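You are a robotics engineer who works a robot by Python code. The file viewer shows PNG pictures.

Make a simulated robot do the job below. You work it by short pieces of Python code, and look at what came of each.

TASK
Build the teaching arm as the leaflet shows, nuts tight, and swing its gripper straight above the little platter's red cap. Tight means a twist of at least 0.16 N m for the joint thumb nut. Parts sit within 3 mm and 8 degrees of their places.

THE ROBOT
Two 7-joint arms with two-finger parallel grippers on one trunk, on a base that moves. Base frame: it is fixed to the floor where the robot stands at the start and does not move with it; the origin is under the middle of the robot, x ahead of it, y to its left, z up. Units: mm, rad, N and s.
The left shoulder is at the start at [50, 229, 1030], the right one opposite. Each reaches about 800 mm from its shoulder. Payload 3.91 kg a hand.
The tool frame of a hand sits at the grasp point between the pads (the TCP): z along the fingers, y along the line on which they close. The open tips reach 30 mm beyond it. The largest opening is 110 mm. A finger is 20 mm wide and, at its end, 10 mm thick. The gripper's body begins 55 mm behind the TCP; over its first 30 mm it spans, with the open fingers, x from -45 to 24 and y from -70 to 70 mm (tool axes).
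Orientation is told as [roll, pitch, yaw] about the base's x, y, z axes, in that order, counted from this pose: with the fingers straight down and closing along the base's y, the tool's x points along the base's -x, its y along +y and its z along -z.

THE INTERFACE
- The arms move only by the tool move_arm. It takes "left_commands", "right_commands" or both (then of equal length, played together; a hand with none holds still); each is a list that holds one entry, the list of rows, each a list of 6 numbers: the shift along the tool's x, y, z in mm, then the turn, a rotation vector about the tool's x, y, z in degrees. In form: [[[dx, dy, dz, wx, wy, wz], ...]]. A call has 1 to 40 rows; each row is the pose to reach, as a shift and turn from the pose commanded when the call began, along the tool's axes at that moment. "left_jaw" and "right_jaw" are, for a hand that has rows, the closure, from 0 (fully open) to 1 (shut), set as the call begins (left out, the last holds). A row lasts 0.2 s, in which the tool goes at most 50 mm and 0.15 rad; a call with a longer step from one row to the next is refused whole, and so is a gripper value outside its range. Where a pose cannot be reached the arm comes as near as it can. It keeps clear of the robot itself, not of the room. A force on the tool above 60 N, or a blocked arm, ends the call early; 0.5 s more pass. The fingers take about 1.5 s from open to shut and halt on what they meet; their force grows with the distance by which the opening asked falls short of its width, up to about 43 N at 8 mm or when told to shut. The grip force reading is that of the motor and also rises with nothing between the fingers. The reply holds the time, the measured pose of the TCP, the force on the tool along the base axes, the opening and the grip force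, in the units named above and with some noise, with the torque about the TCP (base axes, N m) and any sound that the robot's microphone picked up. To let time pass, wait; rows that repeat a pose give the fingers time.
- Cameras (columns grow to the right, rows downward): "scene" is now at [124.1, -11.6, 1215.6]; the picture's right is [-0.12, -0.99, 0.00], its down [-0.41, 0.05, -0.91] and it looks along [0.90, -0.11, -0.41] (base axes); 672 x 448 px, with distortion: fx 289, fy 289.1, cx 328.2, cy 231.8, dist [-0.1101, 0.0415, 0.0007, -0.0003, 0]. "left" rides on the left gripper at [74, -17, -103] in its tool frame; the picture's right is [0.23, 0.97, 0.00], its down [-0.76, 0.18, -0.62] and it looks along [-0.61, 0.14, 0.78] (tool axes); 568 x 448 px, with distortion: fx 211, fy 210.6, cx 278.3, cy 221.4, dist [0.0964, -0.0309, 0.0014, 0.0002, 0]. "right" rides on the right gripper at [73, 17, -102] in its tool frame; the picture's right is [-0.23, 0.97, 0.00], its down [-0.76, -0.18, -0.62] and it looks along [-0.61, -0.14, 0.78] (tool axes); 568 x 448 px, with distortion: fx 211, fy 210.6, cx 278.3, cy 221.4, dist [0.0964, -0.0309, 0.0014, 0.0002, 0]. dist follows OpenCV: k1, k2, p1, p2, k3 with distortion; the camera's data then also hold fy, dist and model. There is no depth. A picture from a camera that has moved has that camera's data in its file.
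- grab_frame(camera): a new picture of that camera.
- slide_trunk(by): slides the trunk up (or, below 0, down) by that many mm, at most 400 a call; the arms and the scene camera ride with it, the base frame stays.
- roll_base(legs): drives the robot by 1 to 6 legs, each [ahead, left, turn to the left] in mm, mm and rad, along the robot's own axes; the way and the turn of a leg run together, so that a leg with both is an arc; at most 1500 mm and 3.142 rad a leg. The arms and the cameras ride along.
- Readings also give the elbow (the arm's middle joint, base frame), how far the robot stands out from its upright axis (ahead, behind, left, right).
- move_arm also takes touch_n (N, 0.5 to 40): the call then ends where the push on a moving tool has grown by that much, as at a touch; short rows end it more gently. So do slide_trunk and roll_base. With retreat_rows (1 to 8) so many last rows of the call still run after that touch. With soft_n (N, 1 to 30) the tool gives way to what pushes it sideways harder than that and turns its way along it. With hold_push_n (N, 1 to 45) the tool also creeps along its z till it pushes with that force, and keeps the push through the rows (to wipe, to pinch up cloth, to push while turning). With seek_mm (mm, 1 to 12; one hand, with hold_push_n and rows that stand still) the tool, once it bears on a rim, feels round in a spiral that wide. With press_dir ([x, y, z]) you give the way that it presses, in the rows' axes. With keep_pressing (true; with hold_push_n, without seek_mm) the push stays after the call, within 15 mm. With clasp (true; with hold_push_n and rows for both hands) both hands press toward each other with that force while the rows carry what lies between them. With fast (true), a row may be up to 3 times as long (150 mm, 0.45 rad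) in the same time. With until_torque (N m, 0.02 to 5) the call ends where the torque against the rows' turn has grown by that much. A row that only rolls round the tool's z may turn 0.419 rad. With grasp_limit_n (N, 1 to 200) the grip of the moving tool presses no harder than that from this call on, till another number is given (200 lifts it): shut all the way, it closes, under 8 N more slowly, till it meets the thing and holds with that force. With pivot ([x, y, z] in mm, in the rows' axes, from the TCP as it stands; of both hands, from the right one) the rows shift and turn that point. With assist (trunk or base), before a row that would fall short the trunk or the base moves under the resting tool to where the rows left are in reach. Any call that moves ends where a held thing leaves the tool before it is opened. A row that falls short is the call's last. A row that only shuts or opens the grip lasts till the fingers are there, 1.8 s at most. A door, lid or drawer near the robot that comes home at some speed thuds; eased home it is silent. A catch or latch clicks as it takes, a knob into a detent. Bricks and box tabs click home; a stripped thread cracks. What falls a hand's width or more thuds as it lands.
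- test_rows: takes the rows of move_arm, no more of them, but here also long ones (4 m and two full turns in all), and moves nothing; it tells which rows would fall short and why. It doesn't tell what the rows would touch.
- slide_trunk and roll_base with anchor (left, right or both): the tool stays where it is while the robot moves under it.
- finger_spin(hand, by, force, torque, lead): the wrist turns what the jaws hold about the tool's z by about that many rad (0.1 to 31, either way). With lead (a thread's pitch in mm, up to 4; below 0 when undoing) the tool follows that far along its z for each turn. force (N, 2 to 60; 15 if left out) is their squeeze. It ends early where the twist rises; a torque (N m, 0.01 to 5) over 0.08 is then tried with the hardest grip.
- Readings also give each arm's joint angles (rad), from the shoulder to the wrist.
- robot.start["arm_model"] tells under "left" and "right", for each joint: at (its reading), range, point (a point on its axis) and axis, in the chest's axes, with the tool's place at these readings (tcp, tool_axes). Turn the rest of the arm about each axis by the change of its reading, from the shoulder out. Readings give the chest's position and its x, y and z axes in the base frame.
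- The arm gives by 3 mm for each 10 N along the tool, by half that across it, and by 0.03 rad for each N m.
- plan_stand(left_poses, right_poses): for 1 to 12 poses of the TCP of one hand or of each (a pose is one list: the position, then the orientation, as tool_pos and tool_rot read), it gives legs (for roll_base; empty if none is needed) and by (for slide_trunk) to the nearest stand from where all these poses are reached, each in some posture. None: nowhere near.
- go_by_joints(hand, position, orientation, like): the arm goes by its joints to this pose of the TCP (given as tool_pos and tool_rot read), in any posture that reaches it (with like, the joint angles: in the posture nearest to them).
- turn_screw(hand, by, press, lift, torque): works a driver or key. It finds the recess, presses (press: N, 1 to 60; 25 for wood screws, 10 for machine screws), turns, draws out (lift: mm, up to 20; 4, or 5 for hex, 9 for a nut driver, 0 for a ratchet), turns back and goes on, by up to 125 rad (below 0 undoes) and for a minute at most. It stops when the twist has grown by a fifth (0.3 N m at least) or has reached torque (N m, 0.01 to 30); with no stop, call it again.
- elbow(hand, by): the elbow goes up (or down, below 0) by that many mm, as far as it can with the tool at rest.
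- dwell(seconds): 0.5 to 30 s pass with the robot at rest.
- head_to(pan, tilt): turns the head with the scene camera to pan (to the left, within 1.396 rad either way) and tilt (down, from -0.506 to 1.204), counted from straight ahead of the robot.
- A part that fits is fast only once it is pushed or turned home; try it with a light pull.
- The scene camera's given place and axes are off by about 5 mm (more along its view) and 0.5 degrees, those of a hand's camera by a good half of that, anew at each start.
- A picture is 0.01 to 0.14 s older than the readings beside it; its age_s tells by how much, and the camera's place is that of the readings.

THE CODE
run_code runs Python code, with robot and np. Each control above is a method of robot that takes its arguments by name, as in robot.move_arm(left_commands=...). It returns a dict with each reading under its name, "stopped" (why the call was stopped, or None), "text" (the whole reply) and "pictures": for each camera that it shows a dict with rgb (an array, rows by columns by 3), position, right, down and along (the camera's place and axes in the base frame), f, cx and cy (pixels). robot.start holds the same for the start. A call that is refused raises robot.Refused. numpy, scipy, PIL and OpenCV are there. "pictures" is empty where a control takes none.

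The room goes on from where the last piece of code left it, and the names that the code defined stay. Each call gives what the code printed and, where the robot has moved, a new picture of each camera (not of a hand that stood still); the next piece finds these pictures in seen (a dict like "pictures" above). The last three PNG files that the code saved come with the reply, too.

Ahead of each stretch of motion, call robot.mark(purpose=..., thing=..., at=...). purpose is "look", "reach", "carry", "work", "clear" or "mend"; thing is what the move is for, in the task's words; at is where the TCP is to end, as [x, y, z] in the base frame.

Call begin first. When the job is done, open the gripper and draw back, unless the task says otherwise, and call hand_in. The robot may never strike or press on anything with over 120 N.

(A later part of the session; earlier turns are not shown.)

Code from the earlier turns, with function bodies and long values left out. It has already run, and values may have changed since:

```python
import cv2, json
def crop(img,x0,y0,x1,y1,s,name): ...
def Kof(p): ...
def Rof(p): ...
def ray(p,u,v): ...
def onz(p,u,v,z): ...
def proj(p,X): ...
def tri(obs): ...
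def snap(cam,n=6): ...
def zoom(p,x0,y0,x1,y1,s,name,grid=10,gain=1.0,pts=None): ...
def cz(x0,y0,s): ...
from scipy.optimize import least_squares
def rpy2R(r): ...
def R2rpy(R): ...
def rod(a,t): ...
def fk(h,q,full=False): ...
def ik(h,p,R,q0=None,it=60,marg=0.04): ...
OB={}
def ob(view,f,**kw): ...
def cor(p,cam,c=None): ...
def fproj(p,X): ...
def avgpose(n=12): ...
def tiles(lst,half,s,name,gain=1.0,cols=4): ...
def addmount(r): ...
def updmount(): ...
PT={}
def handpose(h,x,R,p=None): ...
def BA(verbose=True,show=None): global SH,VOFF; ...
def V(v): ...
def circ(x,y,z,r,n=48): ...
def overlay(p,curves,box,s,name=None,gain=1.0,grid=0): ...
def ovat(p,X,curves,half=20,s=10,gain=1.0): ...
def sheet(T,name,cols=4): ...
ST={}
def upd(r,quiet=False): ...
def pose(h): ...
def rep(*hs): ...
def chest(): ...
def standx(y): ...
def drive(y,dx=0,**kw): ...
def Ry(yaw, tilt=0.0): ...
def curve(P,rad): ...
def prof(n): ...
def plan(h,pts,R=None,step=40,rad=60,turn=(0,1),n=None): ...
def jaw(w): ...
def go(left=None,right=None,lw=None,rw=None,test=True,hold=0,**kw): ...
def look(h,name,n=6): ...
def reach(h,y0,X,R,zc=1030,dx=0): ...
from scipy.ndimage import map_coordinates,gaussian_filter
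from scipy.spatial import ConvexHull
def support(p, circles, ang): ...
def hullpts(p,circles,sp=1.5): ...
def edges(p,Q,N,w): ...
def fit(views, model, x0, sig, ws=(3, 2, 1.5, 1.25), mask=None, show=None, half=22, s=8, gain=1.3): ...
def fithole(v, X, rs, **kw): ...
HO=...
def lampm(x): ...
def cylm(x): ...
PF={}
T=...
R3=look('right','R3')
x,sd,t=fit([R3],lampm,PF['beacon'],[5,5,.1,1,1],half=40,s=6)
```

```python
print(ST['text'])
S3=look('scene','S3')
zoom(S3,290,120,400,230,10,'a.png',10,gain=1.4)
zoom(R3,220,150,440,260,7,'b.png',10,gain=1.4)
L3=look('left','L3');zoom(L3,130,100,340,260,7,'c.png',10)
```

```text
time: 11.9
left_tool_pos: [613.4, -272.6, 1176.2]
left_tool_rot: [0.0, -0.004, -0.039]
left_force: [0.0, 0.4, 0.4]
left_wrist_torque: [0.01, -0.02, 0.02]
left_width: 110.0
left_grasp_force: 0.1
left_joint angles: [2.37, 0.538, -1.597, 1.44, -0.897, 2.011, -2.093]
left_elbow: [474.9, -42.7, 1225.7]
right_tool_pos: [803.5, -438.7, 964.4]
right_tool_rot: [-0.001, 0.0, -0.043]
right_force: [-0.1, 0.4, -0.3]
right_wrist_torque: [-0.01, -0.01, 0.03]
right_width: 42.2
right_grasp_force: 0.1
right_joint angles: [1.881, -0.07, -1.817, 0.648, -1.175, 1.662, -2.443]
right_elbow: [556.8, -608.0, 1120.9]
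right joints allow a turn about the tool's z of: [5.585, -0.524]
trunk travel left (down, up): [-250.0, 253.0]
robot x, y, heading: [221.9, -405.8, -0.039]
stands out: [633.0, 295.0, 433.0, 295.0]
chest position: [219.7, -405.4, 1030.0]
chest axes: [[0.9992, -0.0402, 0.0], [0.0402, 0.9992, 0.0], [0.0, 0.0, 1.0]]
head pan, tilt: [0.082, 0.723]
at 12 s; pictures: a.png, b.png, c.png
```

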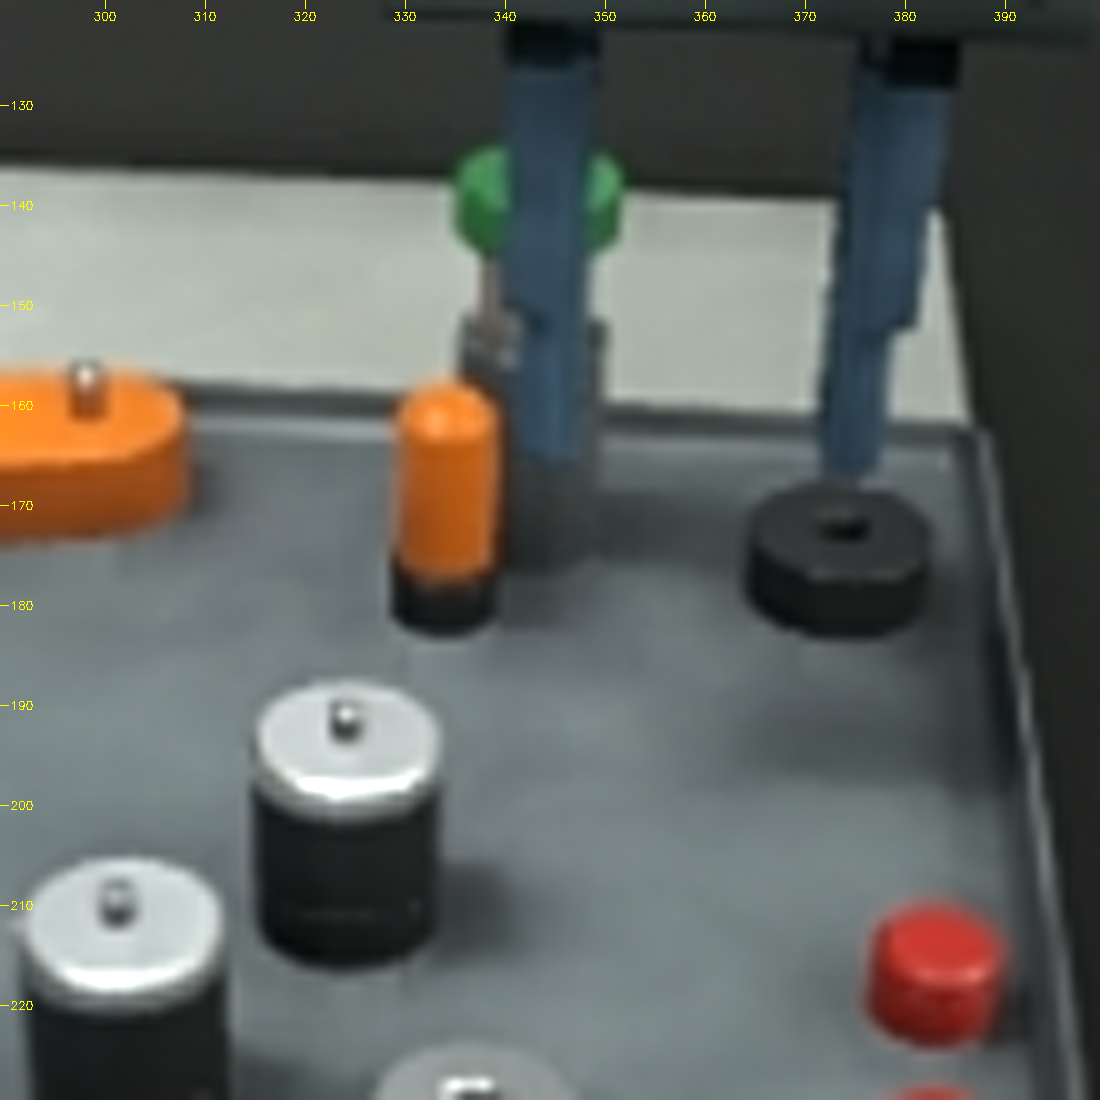

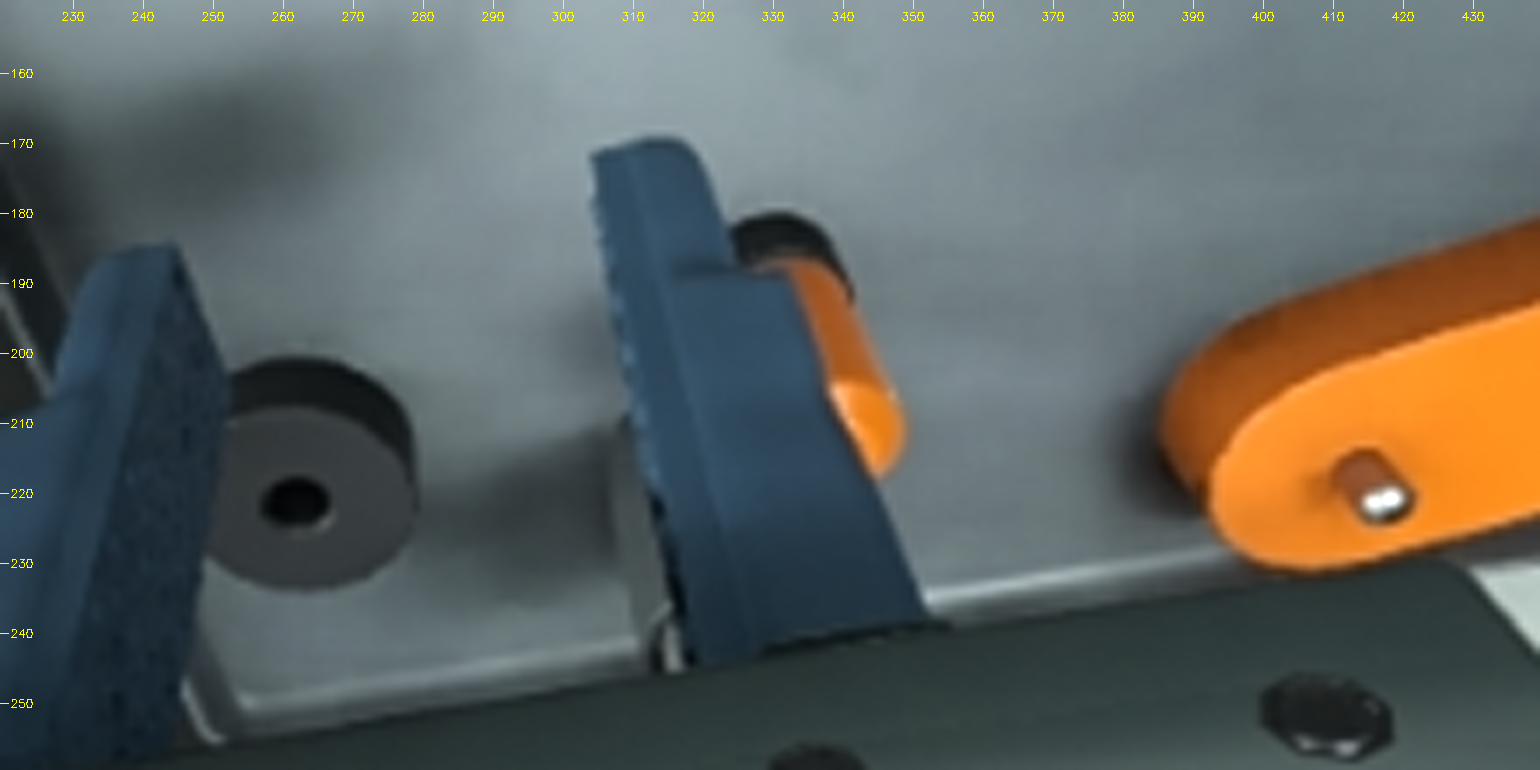

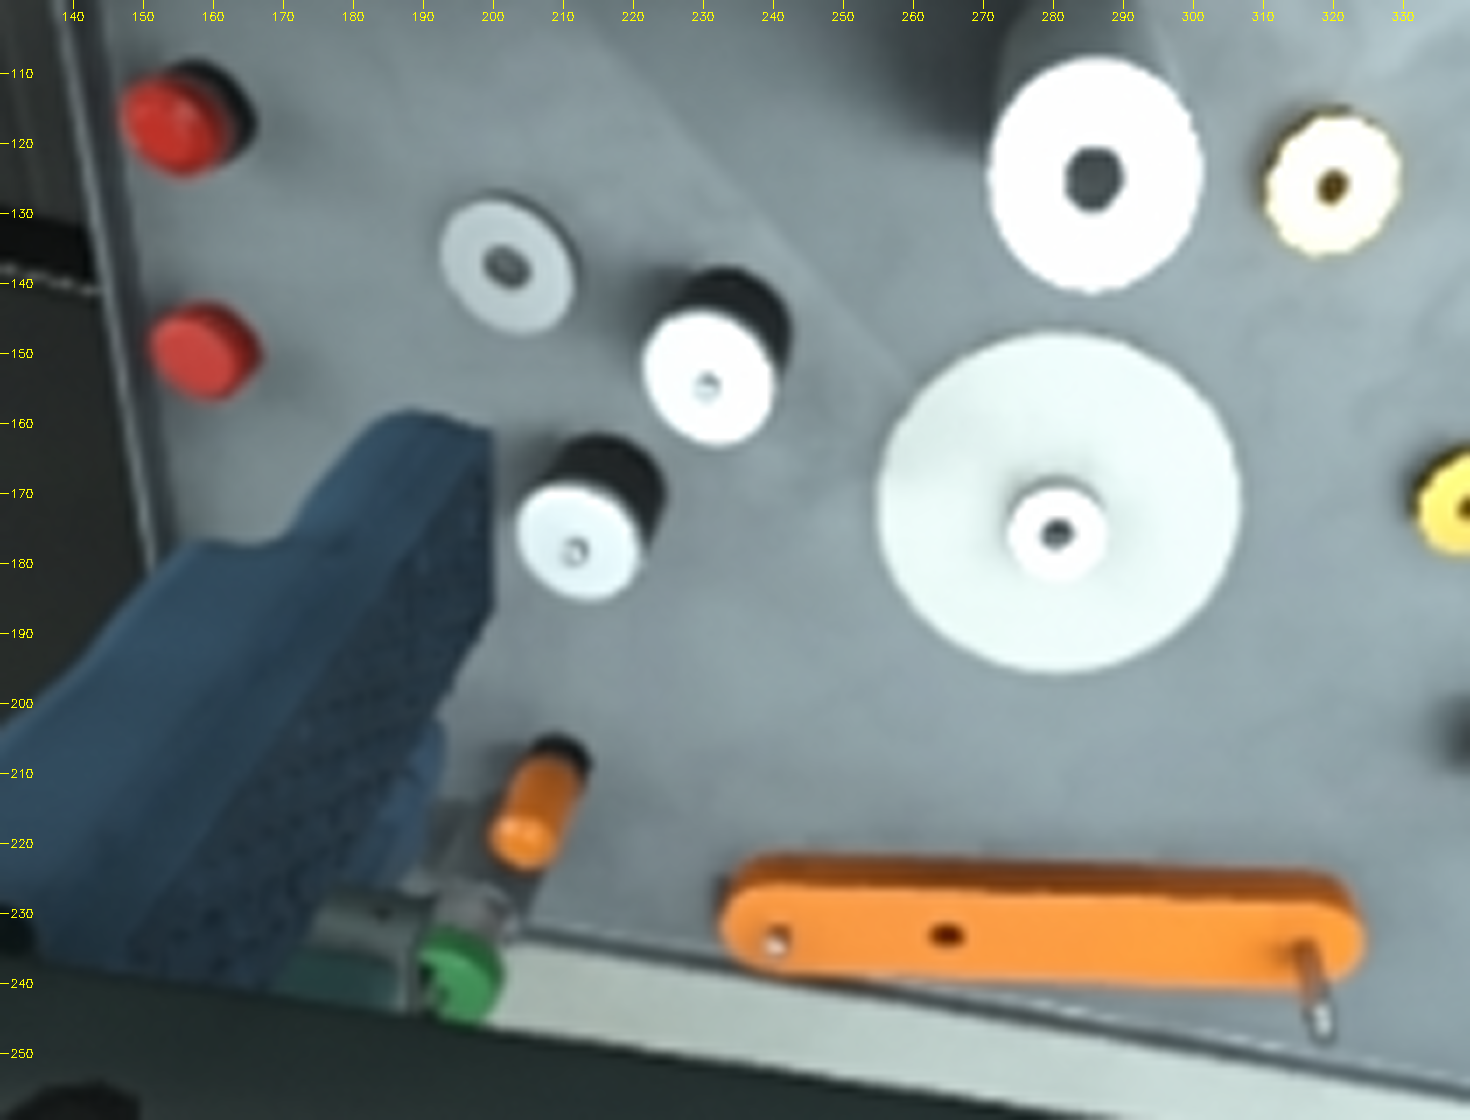

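```python
b=tri([(S3,333.8,179.5),(L3,209.5,208.5)]);print(b)
x,sd,t=fit([S3,L3],lampm,[b[0][0],b[0][1],862.5,10.1,52.4],[5,5,.5,.5,1],half=20,s=8);print(x.round(1),sd.round(1));PF['beacon']=x
x2,sd,t2=fit([R3],lampm,x,[3,3,.1,.1,.1],half=20,s=8,mask=lambda iv,gi,Q,N:(Q[:,0]>326+ (Q[:,1]-182)*0.55)|(Q[:,1]<183));print(x2.round(1))
g=tri([(V('S2'),343.5,132.3),(V('S0'),429.8,197.3)]);print('grip pin',g)
gt=tri([(V('S2'),343.2,139.8),(V('L2'),194,239.5),(V('S0'),429.2,202.3)]);print('green top',gt)
gb=onz(V('S2'),342.3,173.5,862.5);print(gb)
T=t+t2
for n,m,x0,vs in [('cap',cylm,PF['cap'],'R3'),('spacer',cylm,PF['spacer'],'R3')]:
    x,sd,t=fit([V(v) for v in vs.split()],m,x0,[5,5,.1,1,.5],half=20,s=8);T+=t;print(n,x.round(1),sd.round(1),PF[n].round(1))
sheet(T,'a.png',5)
d=np.abs(S3['rgb']-V('S2')['rgb']).max(2);zoom(np.dstack([d*3]*3),0,120,450,330,3,'b.png',20)
zoom(V('S2'),325,125,365,185,16,'c.png',10,gain=1.8)
```

```text
(array([ 856.31432291, -393.04007244,  866.71596423]), [0.1, 0.1])
[ 858.1 -393.9  862.7   10.3   52.3] [0.7 0.2 0.4 0.2 0.6]
[ 858.2 -394.4  862.7   10.3   52.4]
grip pin (array([ 890.28006472, -409.67165531,  956.35371061]), [0.0, 0.0])
green top (array([ 889.50498888, -409.01531998,  940.89533329]), [0.6, 1.3, 0.7])
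[ 890.14573453 -410.65418573  862.5       ]
cap [ 732.1 -482.3  862.8   10.8   13.9] [0.1 0.1 0.1 0.1 0.4] [ 731.6 -482.4  862.8   10.7   13.8]
spacer [ 872.9 -477.   861.9   19.8   15.2] [0.3 0.3 0.1 0.2 0.5] [ 873.2 -476.3  861.9   19.5   15.3]
at 12 s; pictures: a.png, b.png, c.png
```

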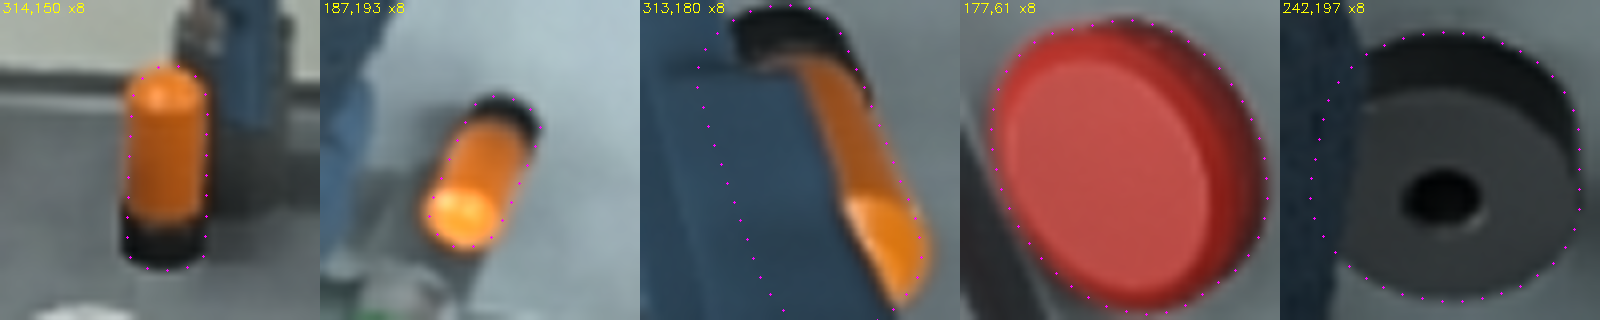

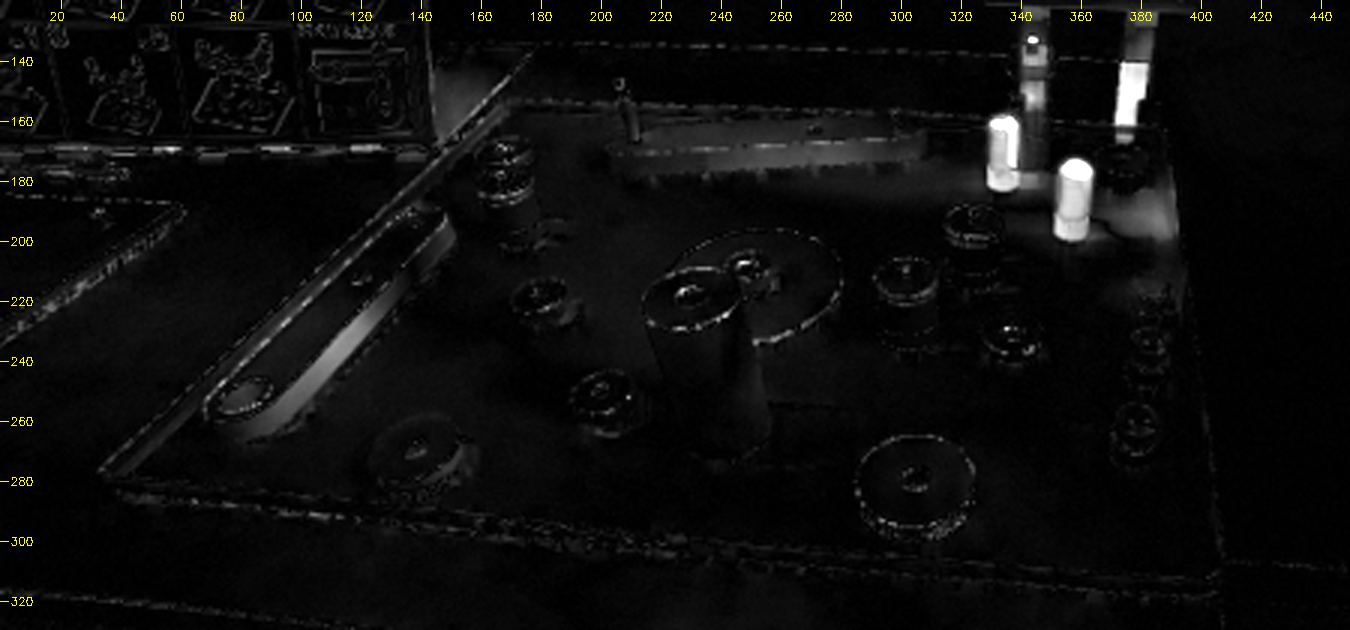

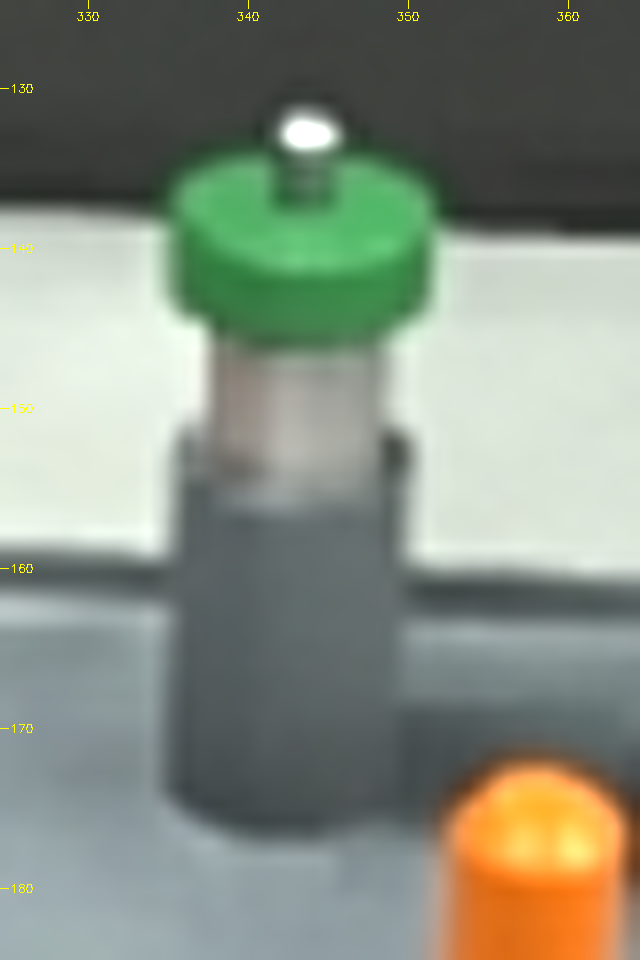

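```python
_upd=upd
def upd(r,quiet=False):
    for k,v in r.items():
        if k not in('pictures','text'): ST[k]=v
    ST['text']=r['text']
    known=('time','left_','right_','trunk','robot x','stands','chest','head','left joints allow','right joints allow')
    extra=[l for l in r['text'].split('\n') if not l.startswith(known)]
    if extra or r.get('stopped'): print('!!',r.get('stopped'),extra)
    return r
robot.mark(purpose='reach',thing='red lamp',at=[671,-475,896])
go(right=dict(pts=[[700,-468,965],[671.3,-474.7,945]],R=Ry(-1.45)),rw=38)
R4=look('right','R4')
x,sd,t=fit([R4],lampm,PF['red'],[5,5,.1,1,1],half=40,s=6);print(x.round(1),sd.round(1),PF['red'].round(1));sheet(t,'a.png',1)
```

```text
R [671.7, -474.8, 945.7] [0.005, -0.004, -1.448] F [-0.3, -0.5, -0.9] T [-0.01, -0.01, -0.02] w 38.1 g 0.0 q [2.16, 0.32, -2.01, 1.6, -1.01, 1.36, -0.63] t 14.9
[ 669.3 -475.1  862.8   10.9   30.1] [0.1 0.2 0.1 0.1 0.6] [ 671.  -474.7  862.8   10.6   28.9]
at 15 s; pictures: scene, right, a.png
```

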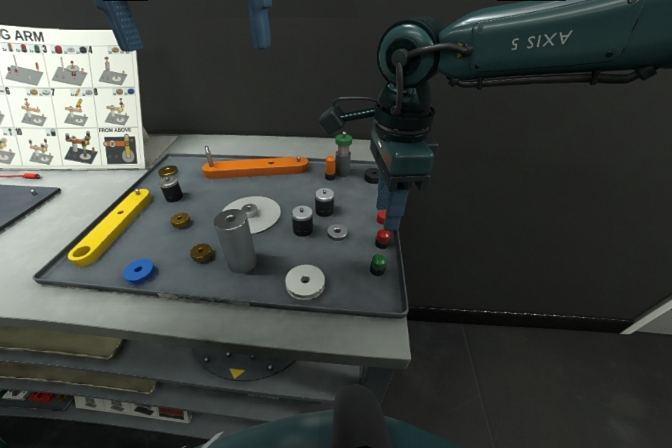

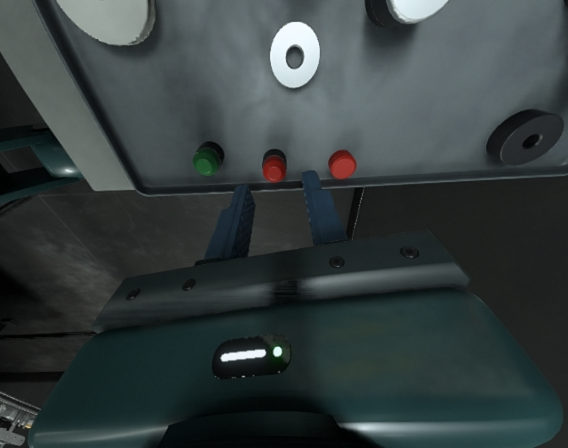

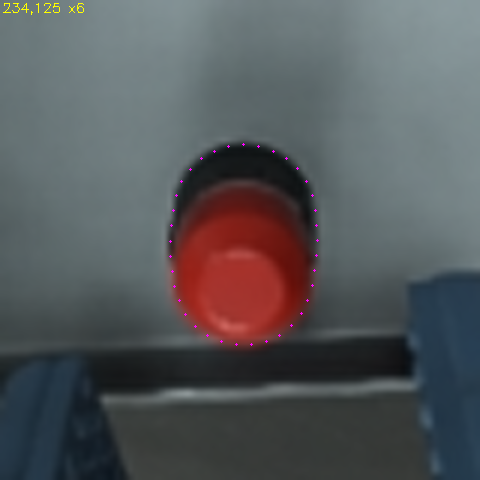

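```python
S4=look('scene','S4');L4=look('left','L4')
x,sd,t=fit([S4,L4],lampm,PF['beacon']+[10,8,0,0,0],[9,9,.5,.5,1],ws=(4,3,2,1.5,1.25),half=20,s=8);print(x.round(1),sd.round(1));PF['beacon']=x;T=t
def addob(n,v,X,rs,**kw):
    uv,x,t=fithole(v,X,rs,**kw);OB.setdefault(n,{})[v]=tuple(uv);print(n,v,x.round(1));return t
T.append(addob('swash','R4',PT['swash'],(16.6,5),half=40,s=4))
for v in ('S2','R2','R3','R4'): T.append(addob('spacer',v,[873,-476.5,877],(4.5,),half=20,s=8))
for v in ('L2','R3','R4','R2'): T.append(addob('cap',v,[732,-482.3,876.7],(9,),half=20,s=8))
T.append(addob('orpin','R3',PT['orpin'],(2.5,),half=20,s=8))
sheet(T,'a.png',4)
```

```text
[ 870.6 -384.4  862.6   10.3   51.7] [0.7 0.2 0.4 0.2 0.7]
swash R4 [ 691.4 -403.7   16.5    6.1]
spacer S2 [ 872.4 -479.1    3.3]
spacer R2 [ 871.7 -476.7    4.2]
spacer R3 [ 872.4 -477.     5.2]
spacer R4 [ 869.2 -477.8    5.1]
cap L2 [ 731.4 -482.6   10.7]
cap R3 [ 732.  -483.8    9.9]
cap R4 [ 729.5 -484.     9.8]
cap R2 [ 730.7 -482.5   10.7]
orpin R3 [ 905.  -311.3    1.2]
at 15 s; pictures: a.png
```

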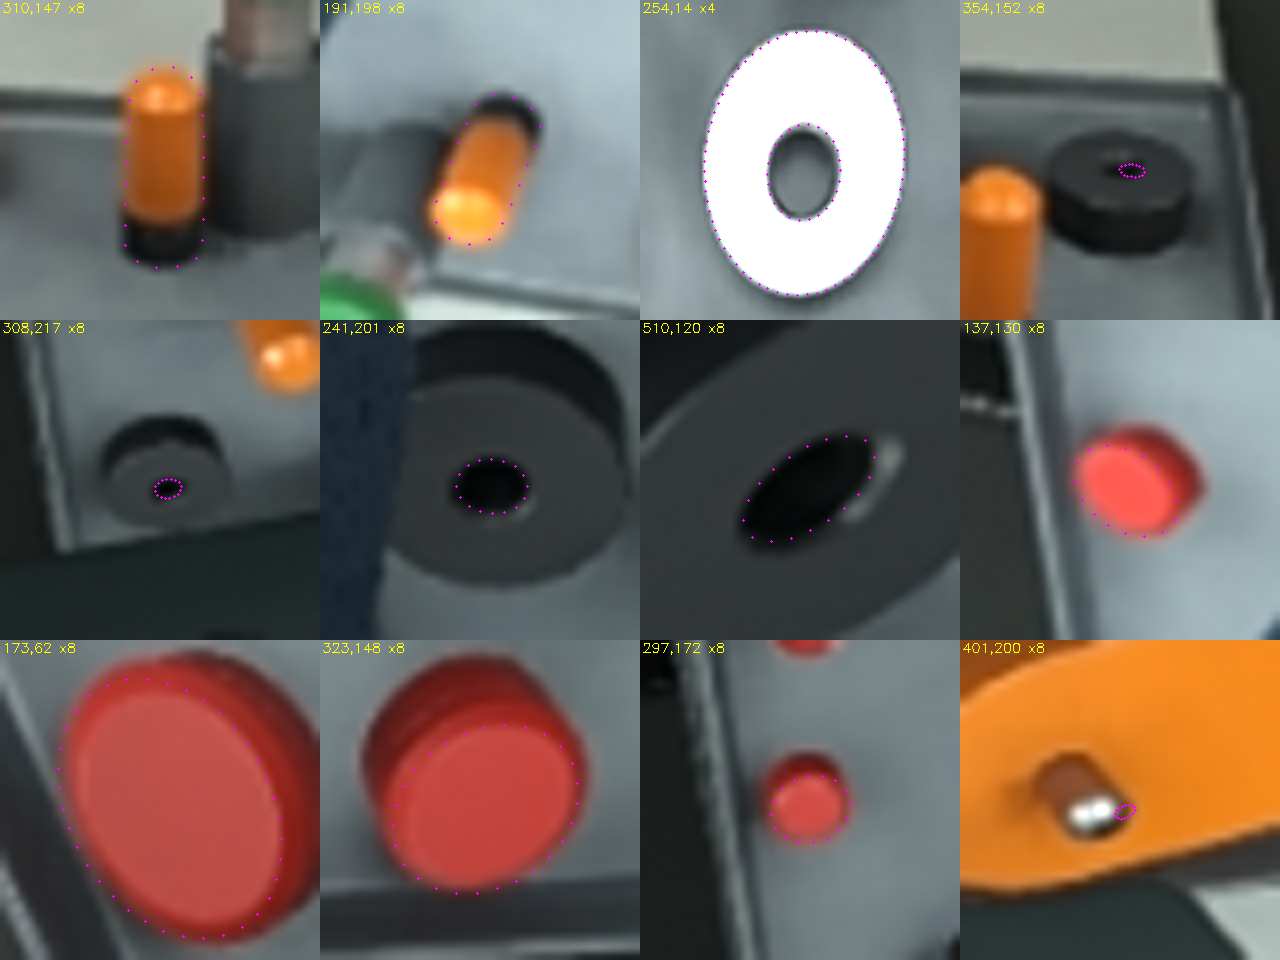

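```python
def capm(x):
    X,Y,z0,r,h=x;return [[(X,Y,z0,r-1),(X,Y,z0+1,r),(X,Y,z0+h-1.8,r),(X,Y,z0+h,r-1.8)]]
def addsil(n,v,m,x0,**kw):
    x,sd,t=fit([V(v)],m,x0,[5,5,.02,.3,.1],**kw);OB.setdefault(n,{})[v]=tuple(fproj(V(v),[x[0],x[1],x[2]+x[4]/2])[0]);print(n,v,x.round(1));return t[0]
OB['cap']={};OB['spacer'].pop('S2');OB['orpin'].pop('R3');T=[]
for v in ('S2','L2','R2','R1','R3','R4'): T.append(addsil('cap',v,capm,[731.5,-482.5,862.7,11,14],half=24,s=6))
for v in ('S2','L2','R2','R1','R4'): T.append(addsil('red',v,lampm,[670.5,-475,862.7,10.9,30],half=24,s=6))
for v in ('S2','L2','R2','R1','R4'): T.append(addsil('green',v,lampm,[615,-463,862.7,10.9,30],half=24,s=6))
sheet(T,'a.png',6)
BA(show=('red','green','cap','swash','spacer','pinR','pinG','pinO','shaft'))
```

```text
cap S2 [ 731.7 -482.4  862.7   11.2   14. ]
cap L2 [ 731.8 -482.7  862.7   11.1   14. ]
cap R2 [ 731.8 -482.4  862.7   11.    14. ]
cap R1 [ 732.2 -483.4  862.7   11.1   14. ]
cap R3 [ 732.1 -482.5  862.7   11.1   14. ]
cap R4 [ 729.6 -483.1  862.7   11.1   14. ]
red S2 [ 670.5 -474.5  862.7   10.6   30. ]
red L2 [ 671.  -474.8  862.7   10.8   30. ]
red R2 [ 671.  -474.6  862.7   10.8   30. ]
red R1 [ 671.2 -475.5  862.7   10.8   30. ]
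red R4 [ 669.3 -475.1  862.7   10.9   30. ]
green S2 [ 615.2 -463.   862.7   10.8   30. ]
green L2 [ 615.2 -462.8  862.7   10.8   30. ]
green R2 [ 615.5 -462.8  862.7   10.9   30. ]
green R1 [ 615.5 -463.1  862.7   10.7   30. ]
green R4 [ 613.8 -463.   862.7   10.9   30. ]
cost 49.8 dof 204
scene [-0.25  2.53  0.44] [-4.5  2.4 -4.7] sd [1.27 1.54 1.34] [2.8 2.  1.9]
left [-1.49 -0.37 -3.27] [-3.9 -0.4  0.8] sd [0.21 0.37 0.84] [1.7 1.  0.8]
right [ 1.04 -3.05 -7.66] [-3.4 -0.8  0.7] sd [0.2  0.37 0.86] [1.6 1.  0.8]
shape [  9.78  55.8   30.02  23.11  45.87  25.17 -63.77]
{'fleft': 0.66, 'sleft': 0.12, 'fright': 0.91, 'sright': 0.11, 'L0': 0.56, 'L1': 0.37, 'L2': 0.31, 'R0': 0.32, 'R1': 0.66, 'R2': 0.33, 'R3': 0.16, 'R4': 0.23, 'S0': 0.44, 'S1': 0.39, 'S2': 0.23}
{'L0': 0.3, 'L1': 0.2, 'L2': 0.1, 'R0': 0.0, 'R1': 0.6, 'R2': 0.1, 'R3': 0.4, 'R4': 0.4, 'S0': 0.3, 'S1': 0.6, 'S2': 0.5}
swash [ 692.  -402.8  869.8] [0.4 0.4 1.2]
shaft [654.4 279.2 909.4] [0.8 0.7 1.4]
pinR [654.  383.2 879.6] [1.1 1.1 1.6]
pinG [657.3 443.5 879. ] [1.1 1.3 1.7]
pinO [776.8 228.6 879. ] [1.2 0.8 1.6]
spacer [ 870.6 -476.9  878.3] [1.5 0.7 1.8]
cap [ 730.6 -482.2  871.2] [0.4 0.5 1.2]
red [ 669.9 -474.4  879. ] [0.4 0.5 1.1]
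green [ 614.3 -462.5  878.9] [0.4 0.4 1. ]
at 15 s; pictures: a.png
```

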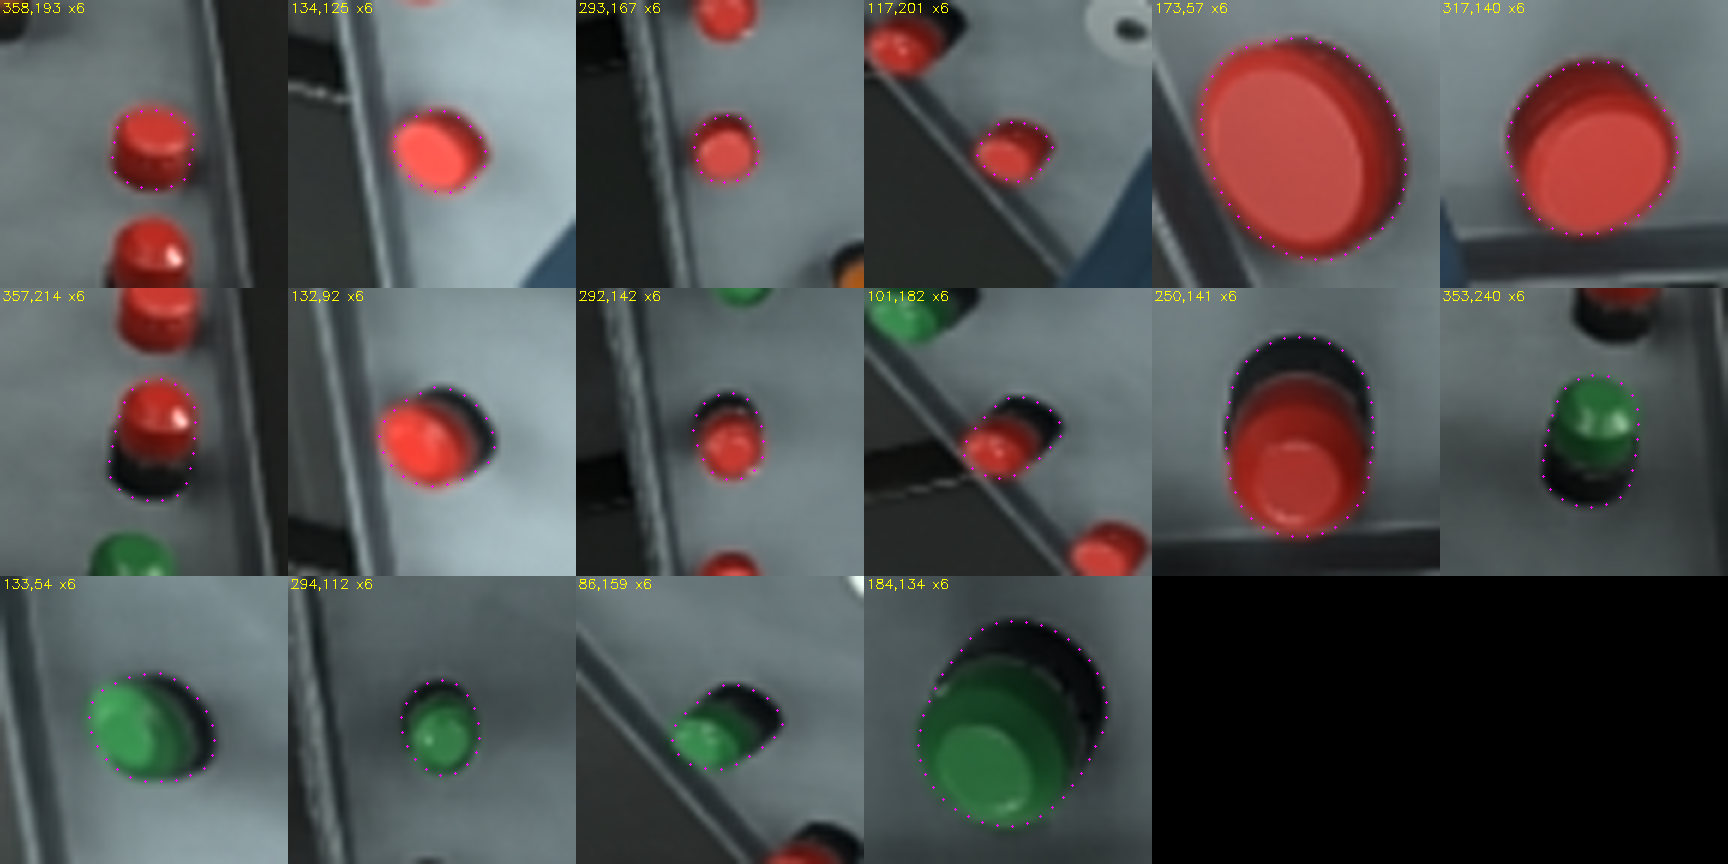

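```python
ZT=864.0
def grip(h,w=0,lim=None,n=1):
    a={h+'_commands':[[[0,0,0,0,0,0]]*n],h+'_jaw':jaw(w)}
    if lim is not None:a['grasp_limit_n']=lim
    r=upd(robot.move_arm(**a));rep(h);return r
go(right=dict(pts=[[669.9,-474.4,898]],R=Ry(-1.45),step=20))
grip('right',0,30)
R5=look('right','R5')
x,sd,t=fit([R5],lampm,[669.9,-474.4,864,10.9,30],[5,5,.1,.3,.5],half=40,s=8,mask=lambda iv,gi,Q,N:np.abs(N[:,0])<0.8);print(x.round(1),sd.round(1));sheet(t,'a.png',1)
```

```text
R [668.0, -477.0, 898.2] [-0.004, 0.007, -1.449] F [0.6, -0.3, 0.7] T [-0.02, 0.04, 0.02] w 38.1 g 0.1 q [2.1, 0.32, -2.07, 1.66, -1.07, 1.25, -0.6] t 16.0
R [667.9, -476.9, 897.9] [-0.004, 0.007, -1.449] F [-0.1, 0.2, 0.6] T [0.01, -0.01, 0.01] w 20.4 g 28.2 q [2.1, 0.32, -2.07, 1.66, -1.07, 1.25, -0.6] t 17.0
[ 667.7 -475.4  864.    11.    30. ] [0.3 0.2 0.1 0.2 0.4]
at 17 s; pictures: scene, right, a.png
```

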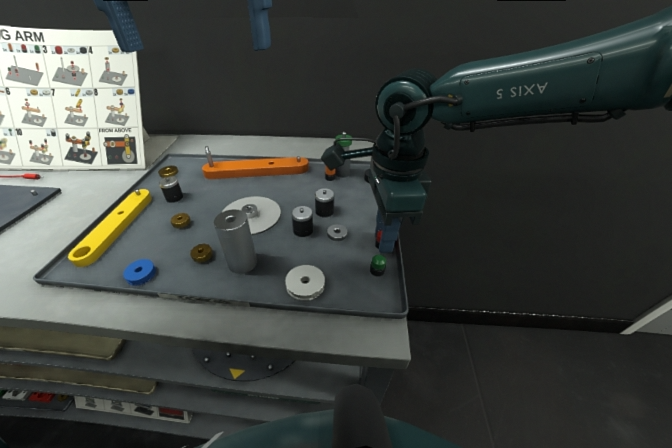

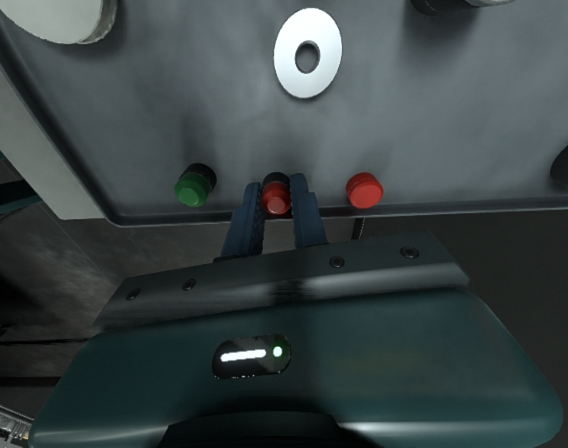

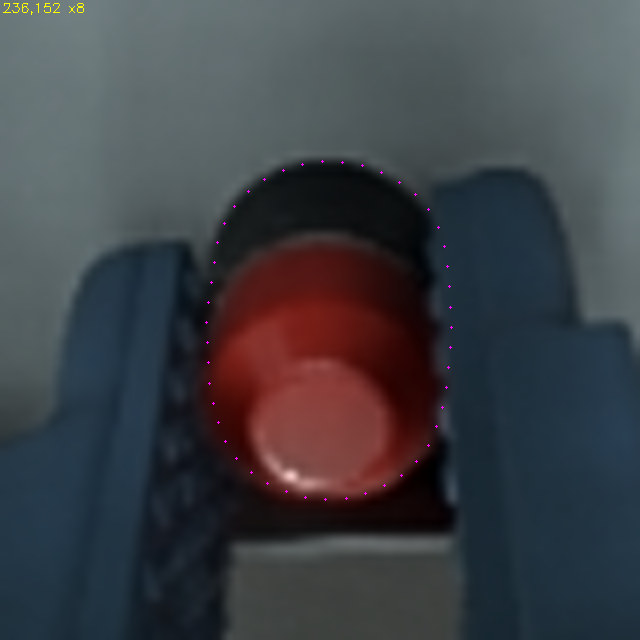

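```python
def inhand(h,X):
    x,R=pose(h);return R.T@(np.array(X)-x)
HELD={'right':inhand('right',[x[0],x[1],864])};print(HELD)
L5=look('left','L5');S5=look('scene','S5')
x,sd,t=fit([L5],lampm,PF['beacon']+[0,0,1.3,0,0],[9,9,.1,.5,1],ws=(4,3,2,1.5,1.25),half=30,s=8);print(x.round(1),sd.round(1))
x,sd,t2=fit([V('L4')],lampm,PF['beacon']+[0,0,1.3,0,0],[9,9,.1,.5,1],ws=(4,3,2,1.5,1.25),half=30,s=8);print(x.round(1),sd.round(1))
sheet(t+t2+[overlay(S5,[],(305,130,365,190),8)],'a.png',3)
print(tri([(V('S2'),343.5,132.3),(V('S0'),429.8,197.3)]),onz(V('S2'),342.3,173.5,864))
for tl in (0.15,0.25,0.35):
  for yaw in (-0.46,-0.7,-0.9): print(tl,yaw,reach('left',-405,np.array([870,-384,880])-30*Ry(yaw,tl)[:,2],Ry(yaw,tl))[0],reach('left',-405,np.array([870,-384,960])-30*Ry(yaw,tl)[:,2],Ry(yaw,tl)))
```

```text
{'right': array([ 1.25343546,  0.15666292, 33.90924938])}
[ 869.9 -384.5  863.9   10.3   51.7] [0.8 0.4 0.1 0.3 0.8]
[ 870.  -384.4  863.9   10.3   51.8] [0.8 0.4 0.1 0.3 0.8]
(array([ 889.80226149, -409.40095706,  957.29678094]), [0.1, 0.1]) [ 888.72590719 -410.34002125  864.        ]
0.15 -0.46 2.7 (np.float64(13.9), [1.82, 0.0, -1.55, 0.56, -1.49, 1.62, -2.96])
0.15 -0.7 66.9 (np.float64(62.7), [1.74, 0.17, -1.38, 0.82, -1.62, 1.66, -2.96])
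0.15 -0.9 141.9 (np.float64(127.2), [1.77, 0.31, -1.46, 0.96, -1.52, 1.58, -2.96])
0.25 -0.46 0.0 (np.float64(0.0), [1.86, 0.06, -1.69, 0.66, -1.36, 1.49, -2.95])
0.25 -0.7 52.6 (np.float64(54.0), [1.73, 0.22, -1.37, 0.89, -1.63, 1.58, -2.96])
0.25 -0.9 128.9 (np.float64(131.0), [1.68, 0.36, -1.32, 1.03, -1.65, 1.58, -2.96])
0.35 -0.46 0.0 (np.float64(0.2), [1.87, 0.17, -1.68, 0.89, -1.41, 1.38, -2.83])
0.35 -0.7 34.8 (np.float64(42.7), [1.71, 0.27, -1.36, 0.98, -1.65, 1.49, -2.96])
0.35 -0.9 108.7 (np.float64(122.1), [1.67, 0.42, -1.32, 1.11, -1.65, 1.48, -2.96])
at 17 s; pictures: a.png
```

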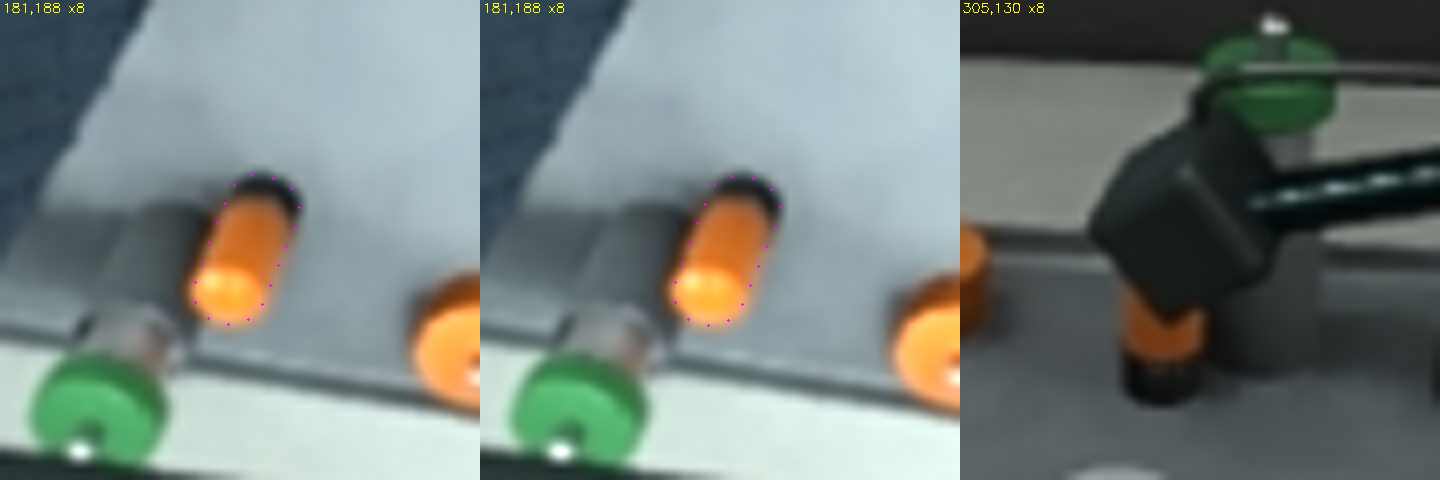

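```python
def rel(x,y,z):
    c,R=chest();p=c+R@np.array([x,y,0]);p[2]=z;return p
def fwd(yaw): return np.array([np.cos(yaw),np.sin(yaw),0])
RB=Ry(-0.5,0.35);GB=np.array([870,-384.4,870.5])-2*fwd(-0.5)-30*RB[:,2]
robot.mark(purpose='reach',thing='orange beacon',at=GB.round().tolist())
x,_=pose('right')
go(right=dict(pts=[x+[0,0,110],rel(340,-270,1050)],R=Ry(-0.1),turn=(0.2,1)),left=dict(pts=[GB-130*RB[:,2],GB-62*RB[:,2]],R=RB,turn=(0,.85)),lw=33)
L6=look('left','L6');S6=look('scene','S6')
x,sd,t=fit([L6],lampm,[870,-384.4,864,10.3,52],[5,5,.1,.5,1],half=50,s=8);print(x.round(1),sd.round(1));sheet(t,'a.png',1)
```

```text
L [840.3, -367.5, 955.0] [0.002, -0.345, -0.499] F [-1.1, -0.5, 0.6] T [0.04, 0.02, 0.0] w 33.1 g 0.1 q [1.89, 0.27, -1.8, 1.1, -1.35, 1.27, -2.78] t 20.3
R [549.7, -686.6, 1050.9] [-0.001, -0.002, -0.102] F [-0.2, 0.7, 0.6] T [-0.04, -0.04, 0.0] w 20.4 g 28.3 q [2.36, 1.08, -1.77, 2.01, -1.02, 1.87, -2.1] t 20.3
[ 868.4 -384.1  864.    10.4   51.4] [0.3 0.1 0.1 0.1 0.4]
at 20 s; pictures: scene, right, left, a.png
```

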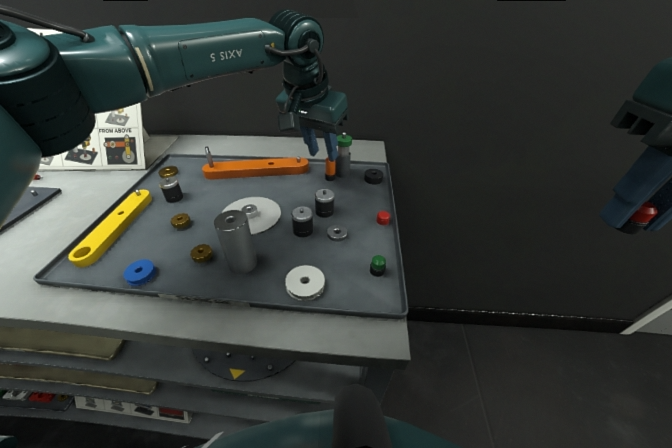

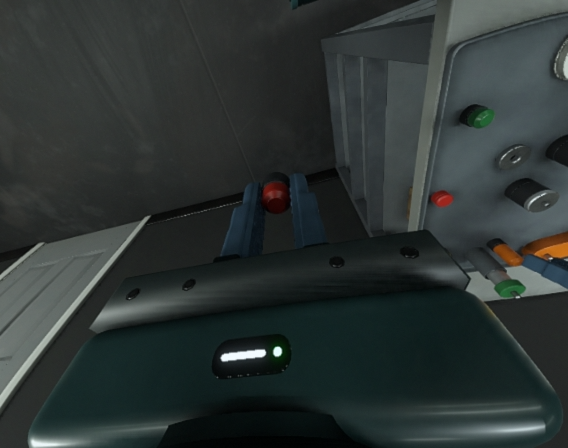

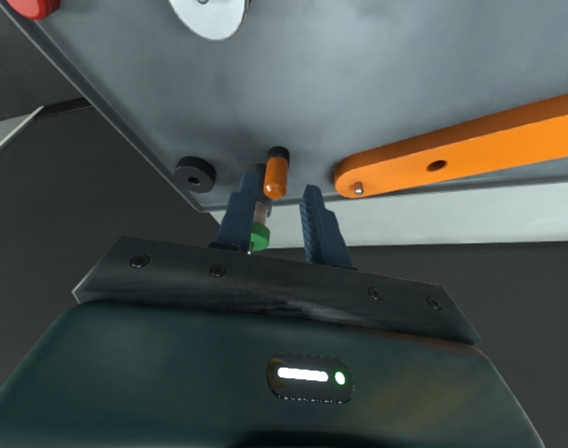

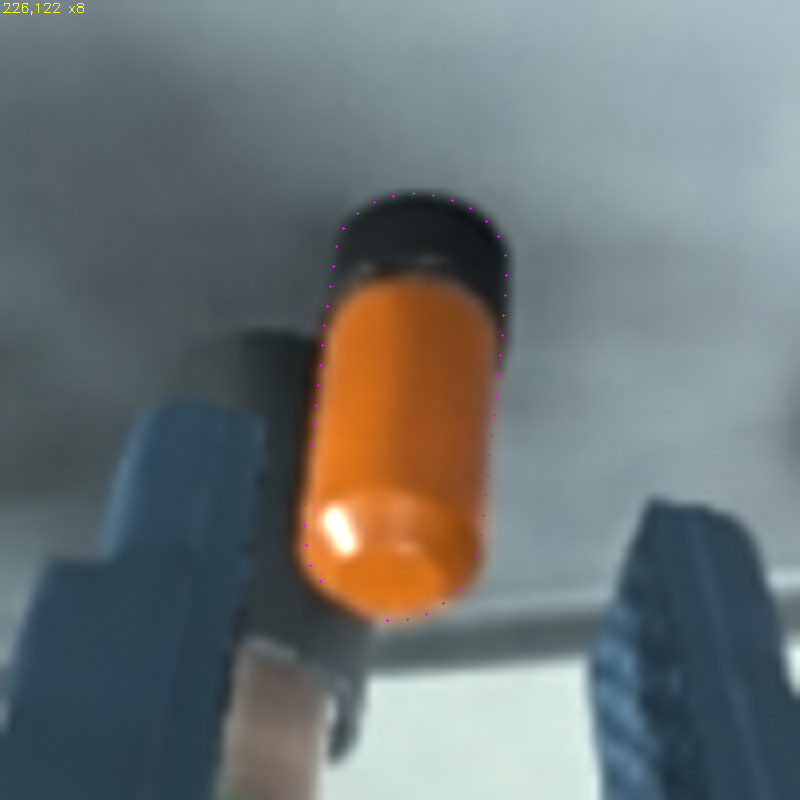

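```python
def lampm(x):
    X,Y,z0,r,h=x
    return [[(X,Y,z0,r),(X,Y,z0+12,r),(X,Y,z0+h-8,r-1),(X,Y,z0+h-3.3,r-2.2),(X,Y,z0+h,r-5.3)]]
T=[addsil('beacon',v,lampm,[869,-384.3,864,11,52],half=36,s=6) for v in ('L5','S4','L6')]
T.append(addob('orhole','L6',PT['orhole'],(6,),half=36,s=6))
T.append(addob('spacer','L6',PT['spacer'],(5.2,),half=36,s=6))
sheet(T,'a.png',5)
BA(show=('beacon','cap','spacer','orhole'))
B=PT['beacon'].copy();B[2]=870.8
GB=B-2*fwd(-0.5)-30*RB[:,2]
go(left=dict(pts=[GB],step=18))
```

```text
beacon L5 [ 869.4 -384.4  864.    10.7   52. ]
beacon S4 [ 869.6 -383.9  864.    10.7   52. ]
beacon L6 [ 868.2 -384.   864.    10.4   51.9]
orhole L6 [ 894.4 -254.9    5.9]
spacer L6 [ 870.3 -475.7    5. ]
cost 51.4 dof 211
scene [-0.21  2.37  0.55] [-5.8  2.6 -4.5] sd [1.22 1.48 1.3 ] [2.4 2.  1.9]
left [-1.51 -0.28 -3.02] [-3.1 -0.3  1. ] sd [0.2  0.35 0.68] [1.3 1.  0.7]
right [ 1.06 -2.97 -7.41] [-2.6 -1.   0.5] sd [0.2  0.36 0.7 ] [1.3 1.  0.8]
shape [  9.76  55.71  30.    23.01  45.79  25.13 -63.67]
{'fleft': 0.67, 'sleft': 0.13, 'fright': 0.91, 'sright': 0.12, 'L0': 0.56, 'L1': 0.37, 'L2': 0.18, 'L5': 0.07, 'L6': 0.09, 'R0': 0.33, 'R1': 0.65, 'R2': 0.33, 'R3': 0.1, 'R4': 0.25, 'S0': 0.43, 'S1': 0.39, 'S2': 0.25, 'S4': 0.01}
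{'L0': 0.3, 'L1': 0.2, 'L2': 0.1, 'L5': 0.0, 'L6': 0.2, 'R0': 0.1, 'R1': 0.6, 'R2': 0.1, 'R3': 0.4, 'R4': 0.4, 'S0': 0.5, 'S1': 0.7, 'S2': 0.4, 'S4': 0.3}
orhole [ 896.  -254.   881.4] [0.7 0.4 0.9]
spacer [ 872.  -477.4  876.5] [0.9 0.6 1.2]
cap [ 730.7 -482.5  870.4] [0.4 0.4 1. ]
beacon [ 869.7 -384.4  888.7] [4.4 1.6 4.6]
L [859.4, -378.5, 901.6] [0.0, -0.345, -0.499] F [0.4, 1.2, 0.4] T [-0.01, 0.02, 0.03] w 33.1 g 0.0 q [1.78, 0.21, -1.82, 1.0, -1.4, 1.19, -2.81] t 22.1
at 22 s; pictures: scene, left
```

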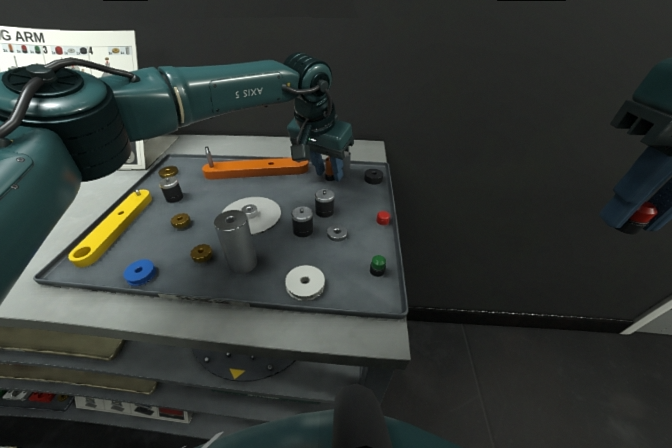

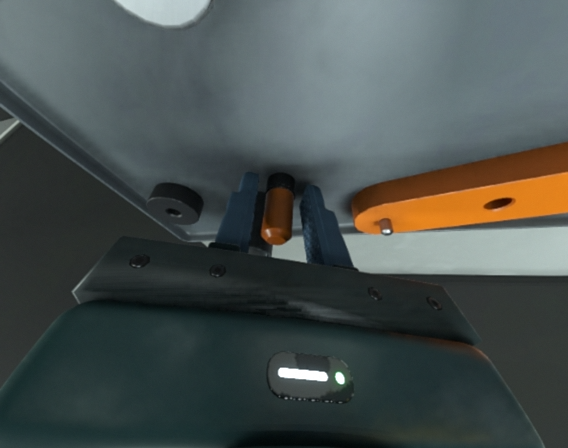

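```python
L7=look('left','L7')
x,sd,t=fit([L7],lampm,[869,-384.3,864,11,52],[5,5,.05,.2,.3],half=45,s=8);print(x.round(1),sd.round(1))
x0,R0_=pose('left');d=R0_.T@np.array([-0.8,0,-2.2])
upd(robot.move_arm(left_commands=[[[*map(float,d),0,0,0]]*7],left_jaw=1.0,grasp_limit_n=30));rep('left')
L8=look('left','L8')
x,sd,t2=fit([L8],lampm,x,[5,5,.05,.2,.3],half=45,s=8,mask=lambda iv,gi,Q,N:np.abs(N[:,0])<0.85);print(x.round(1),sd.round(1));sheet(t+t2,'a.png',2)
HELD['left']=inhand('left',[x[0],x[1],864]);print(HELD)
```

```text
[ 869.7 -383.8  864.    10.5   51.9] [0.2 0.1 0.  0.1 0.3]
L [857.4, -378.8, 899.5] [0.002, -0.345, -0.499] F [0.5, 0.2, 1.1] T [-0.02, -0.02, -0.02] w 20.9 g 27.8 q [1.78, 0.21, -1.82, 1.01, -1.4, 1.18, -2.8] t 23.7
[ 867.9 -384.4  864.    10.4   51.7] [0.3 0.2 0.  0.2 0.3]
{'right': array([ 1.25343546,  0.15666292, 33.90924938]), 'left': array([ 0.83642401,  0.04800036, 37.42238187])}
at 24 s; pictures: scene, left, a.png
```

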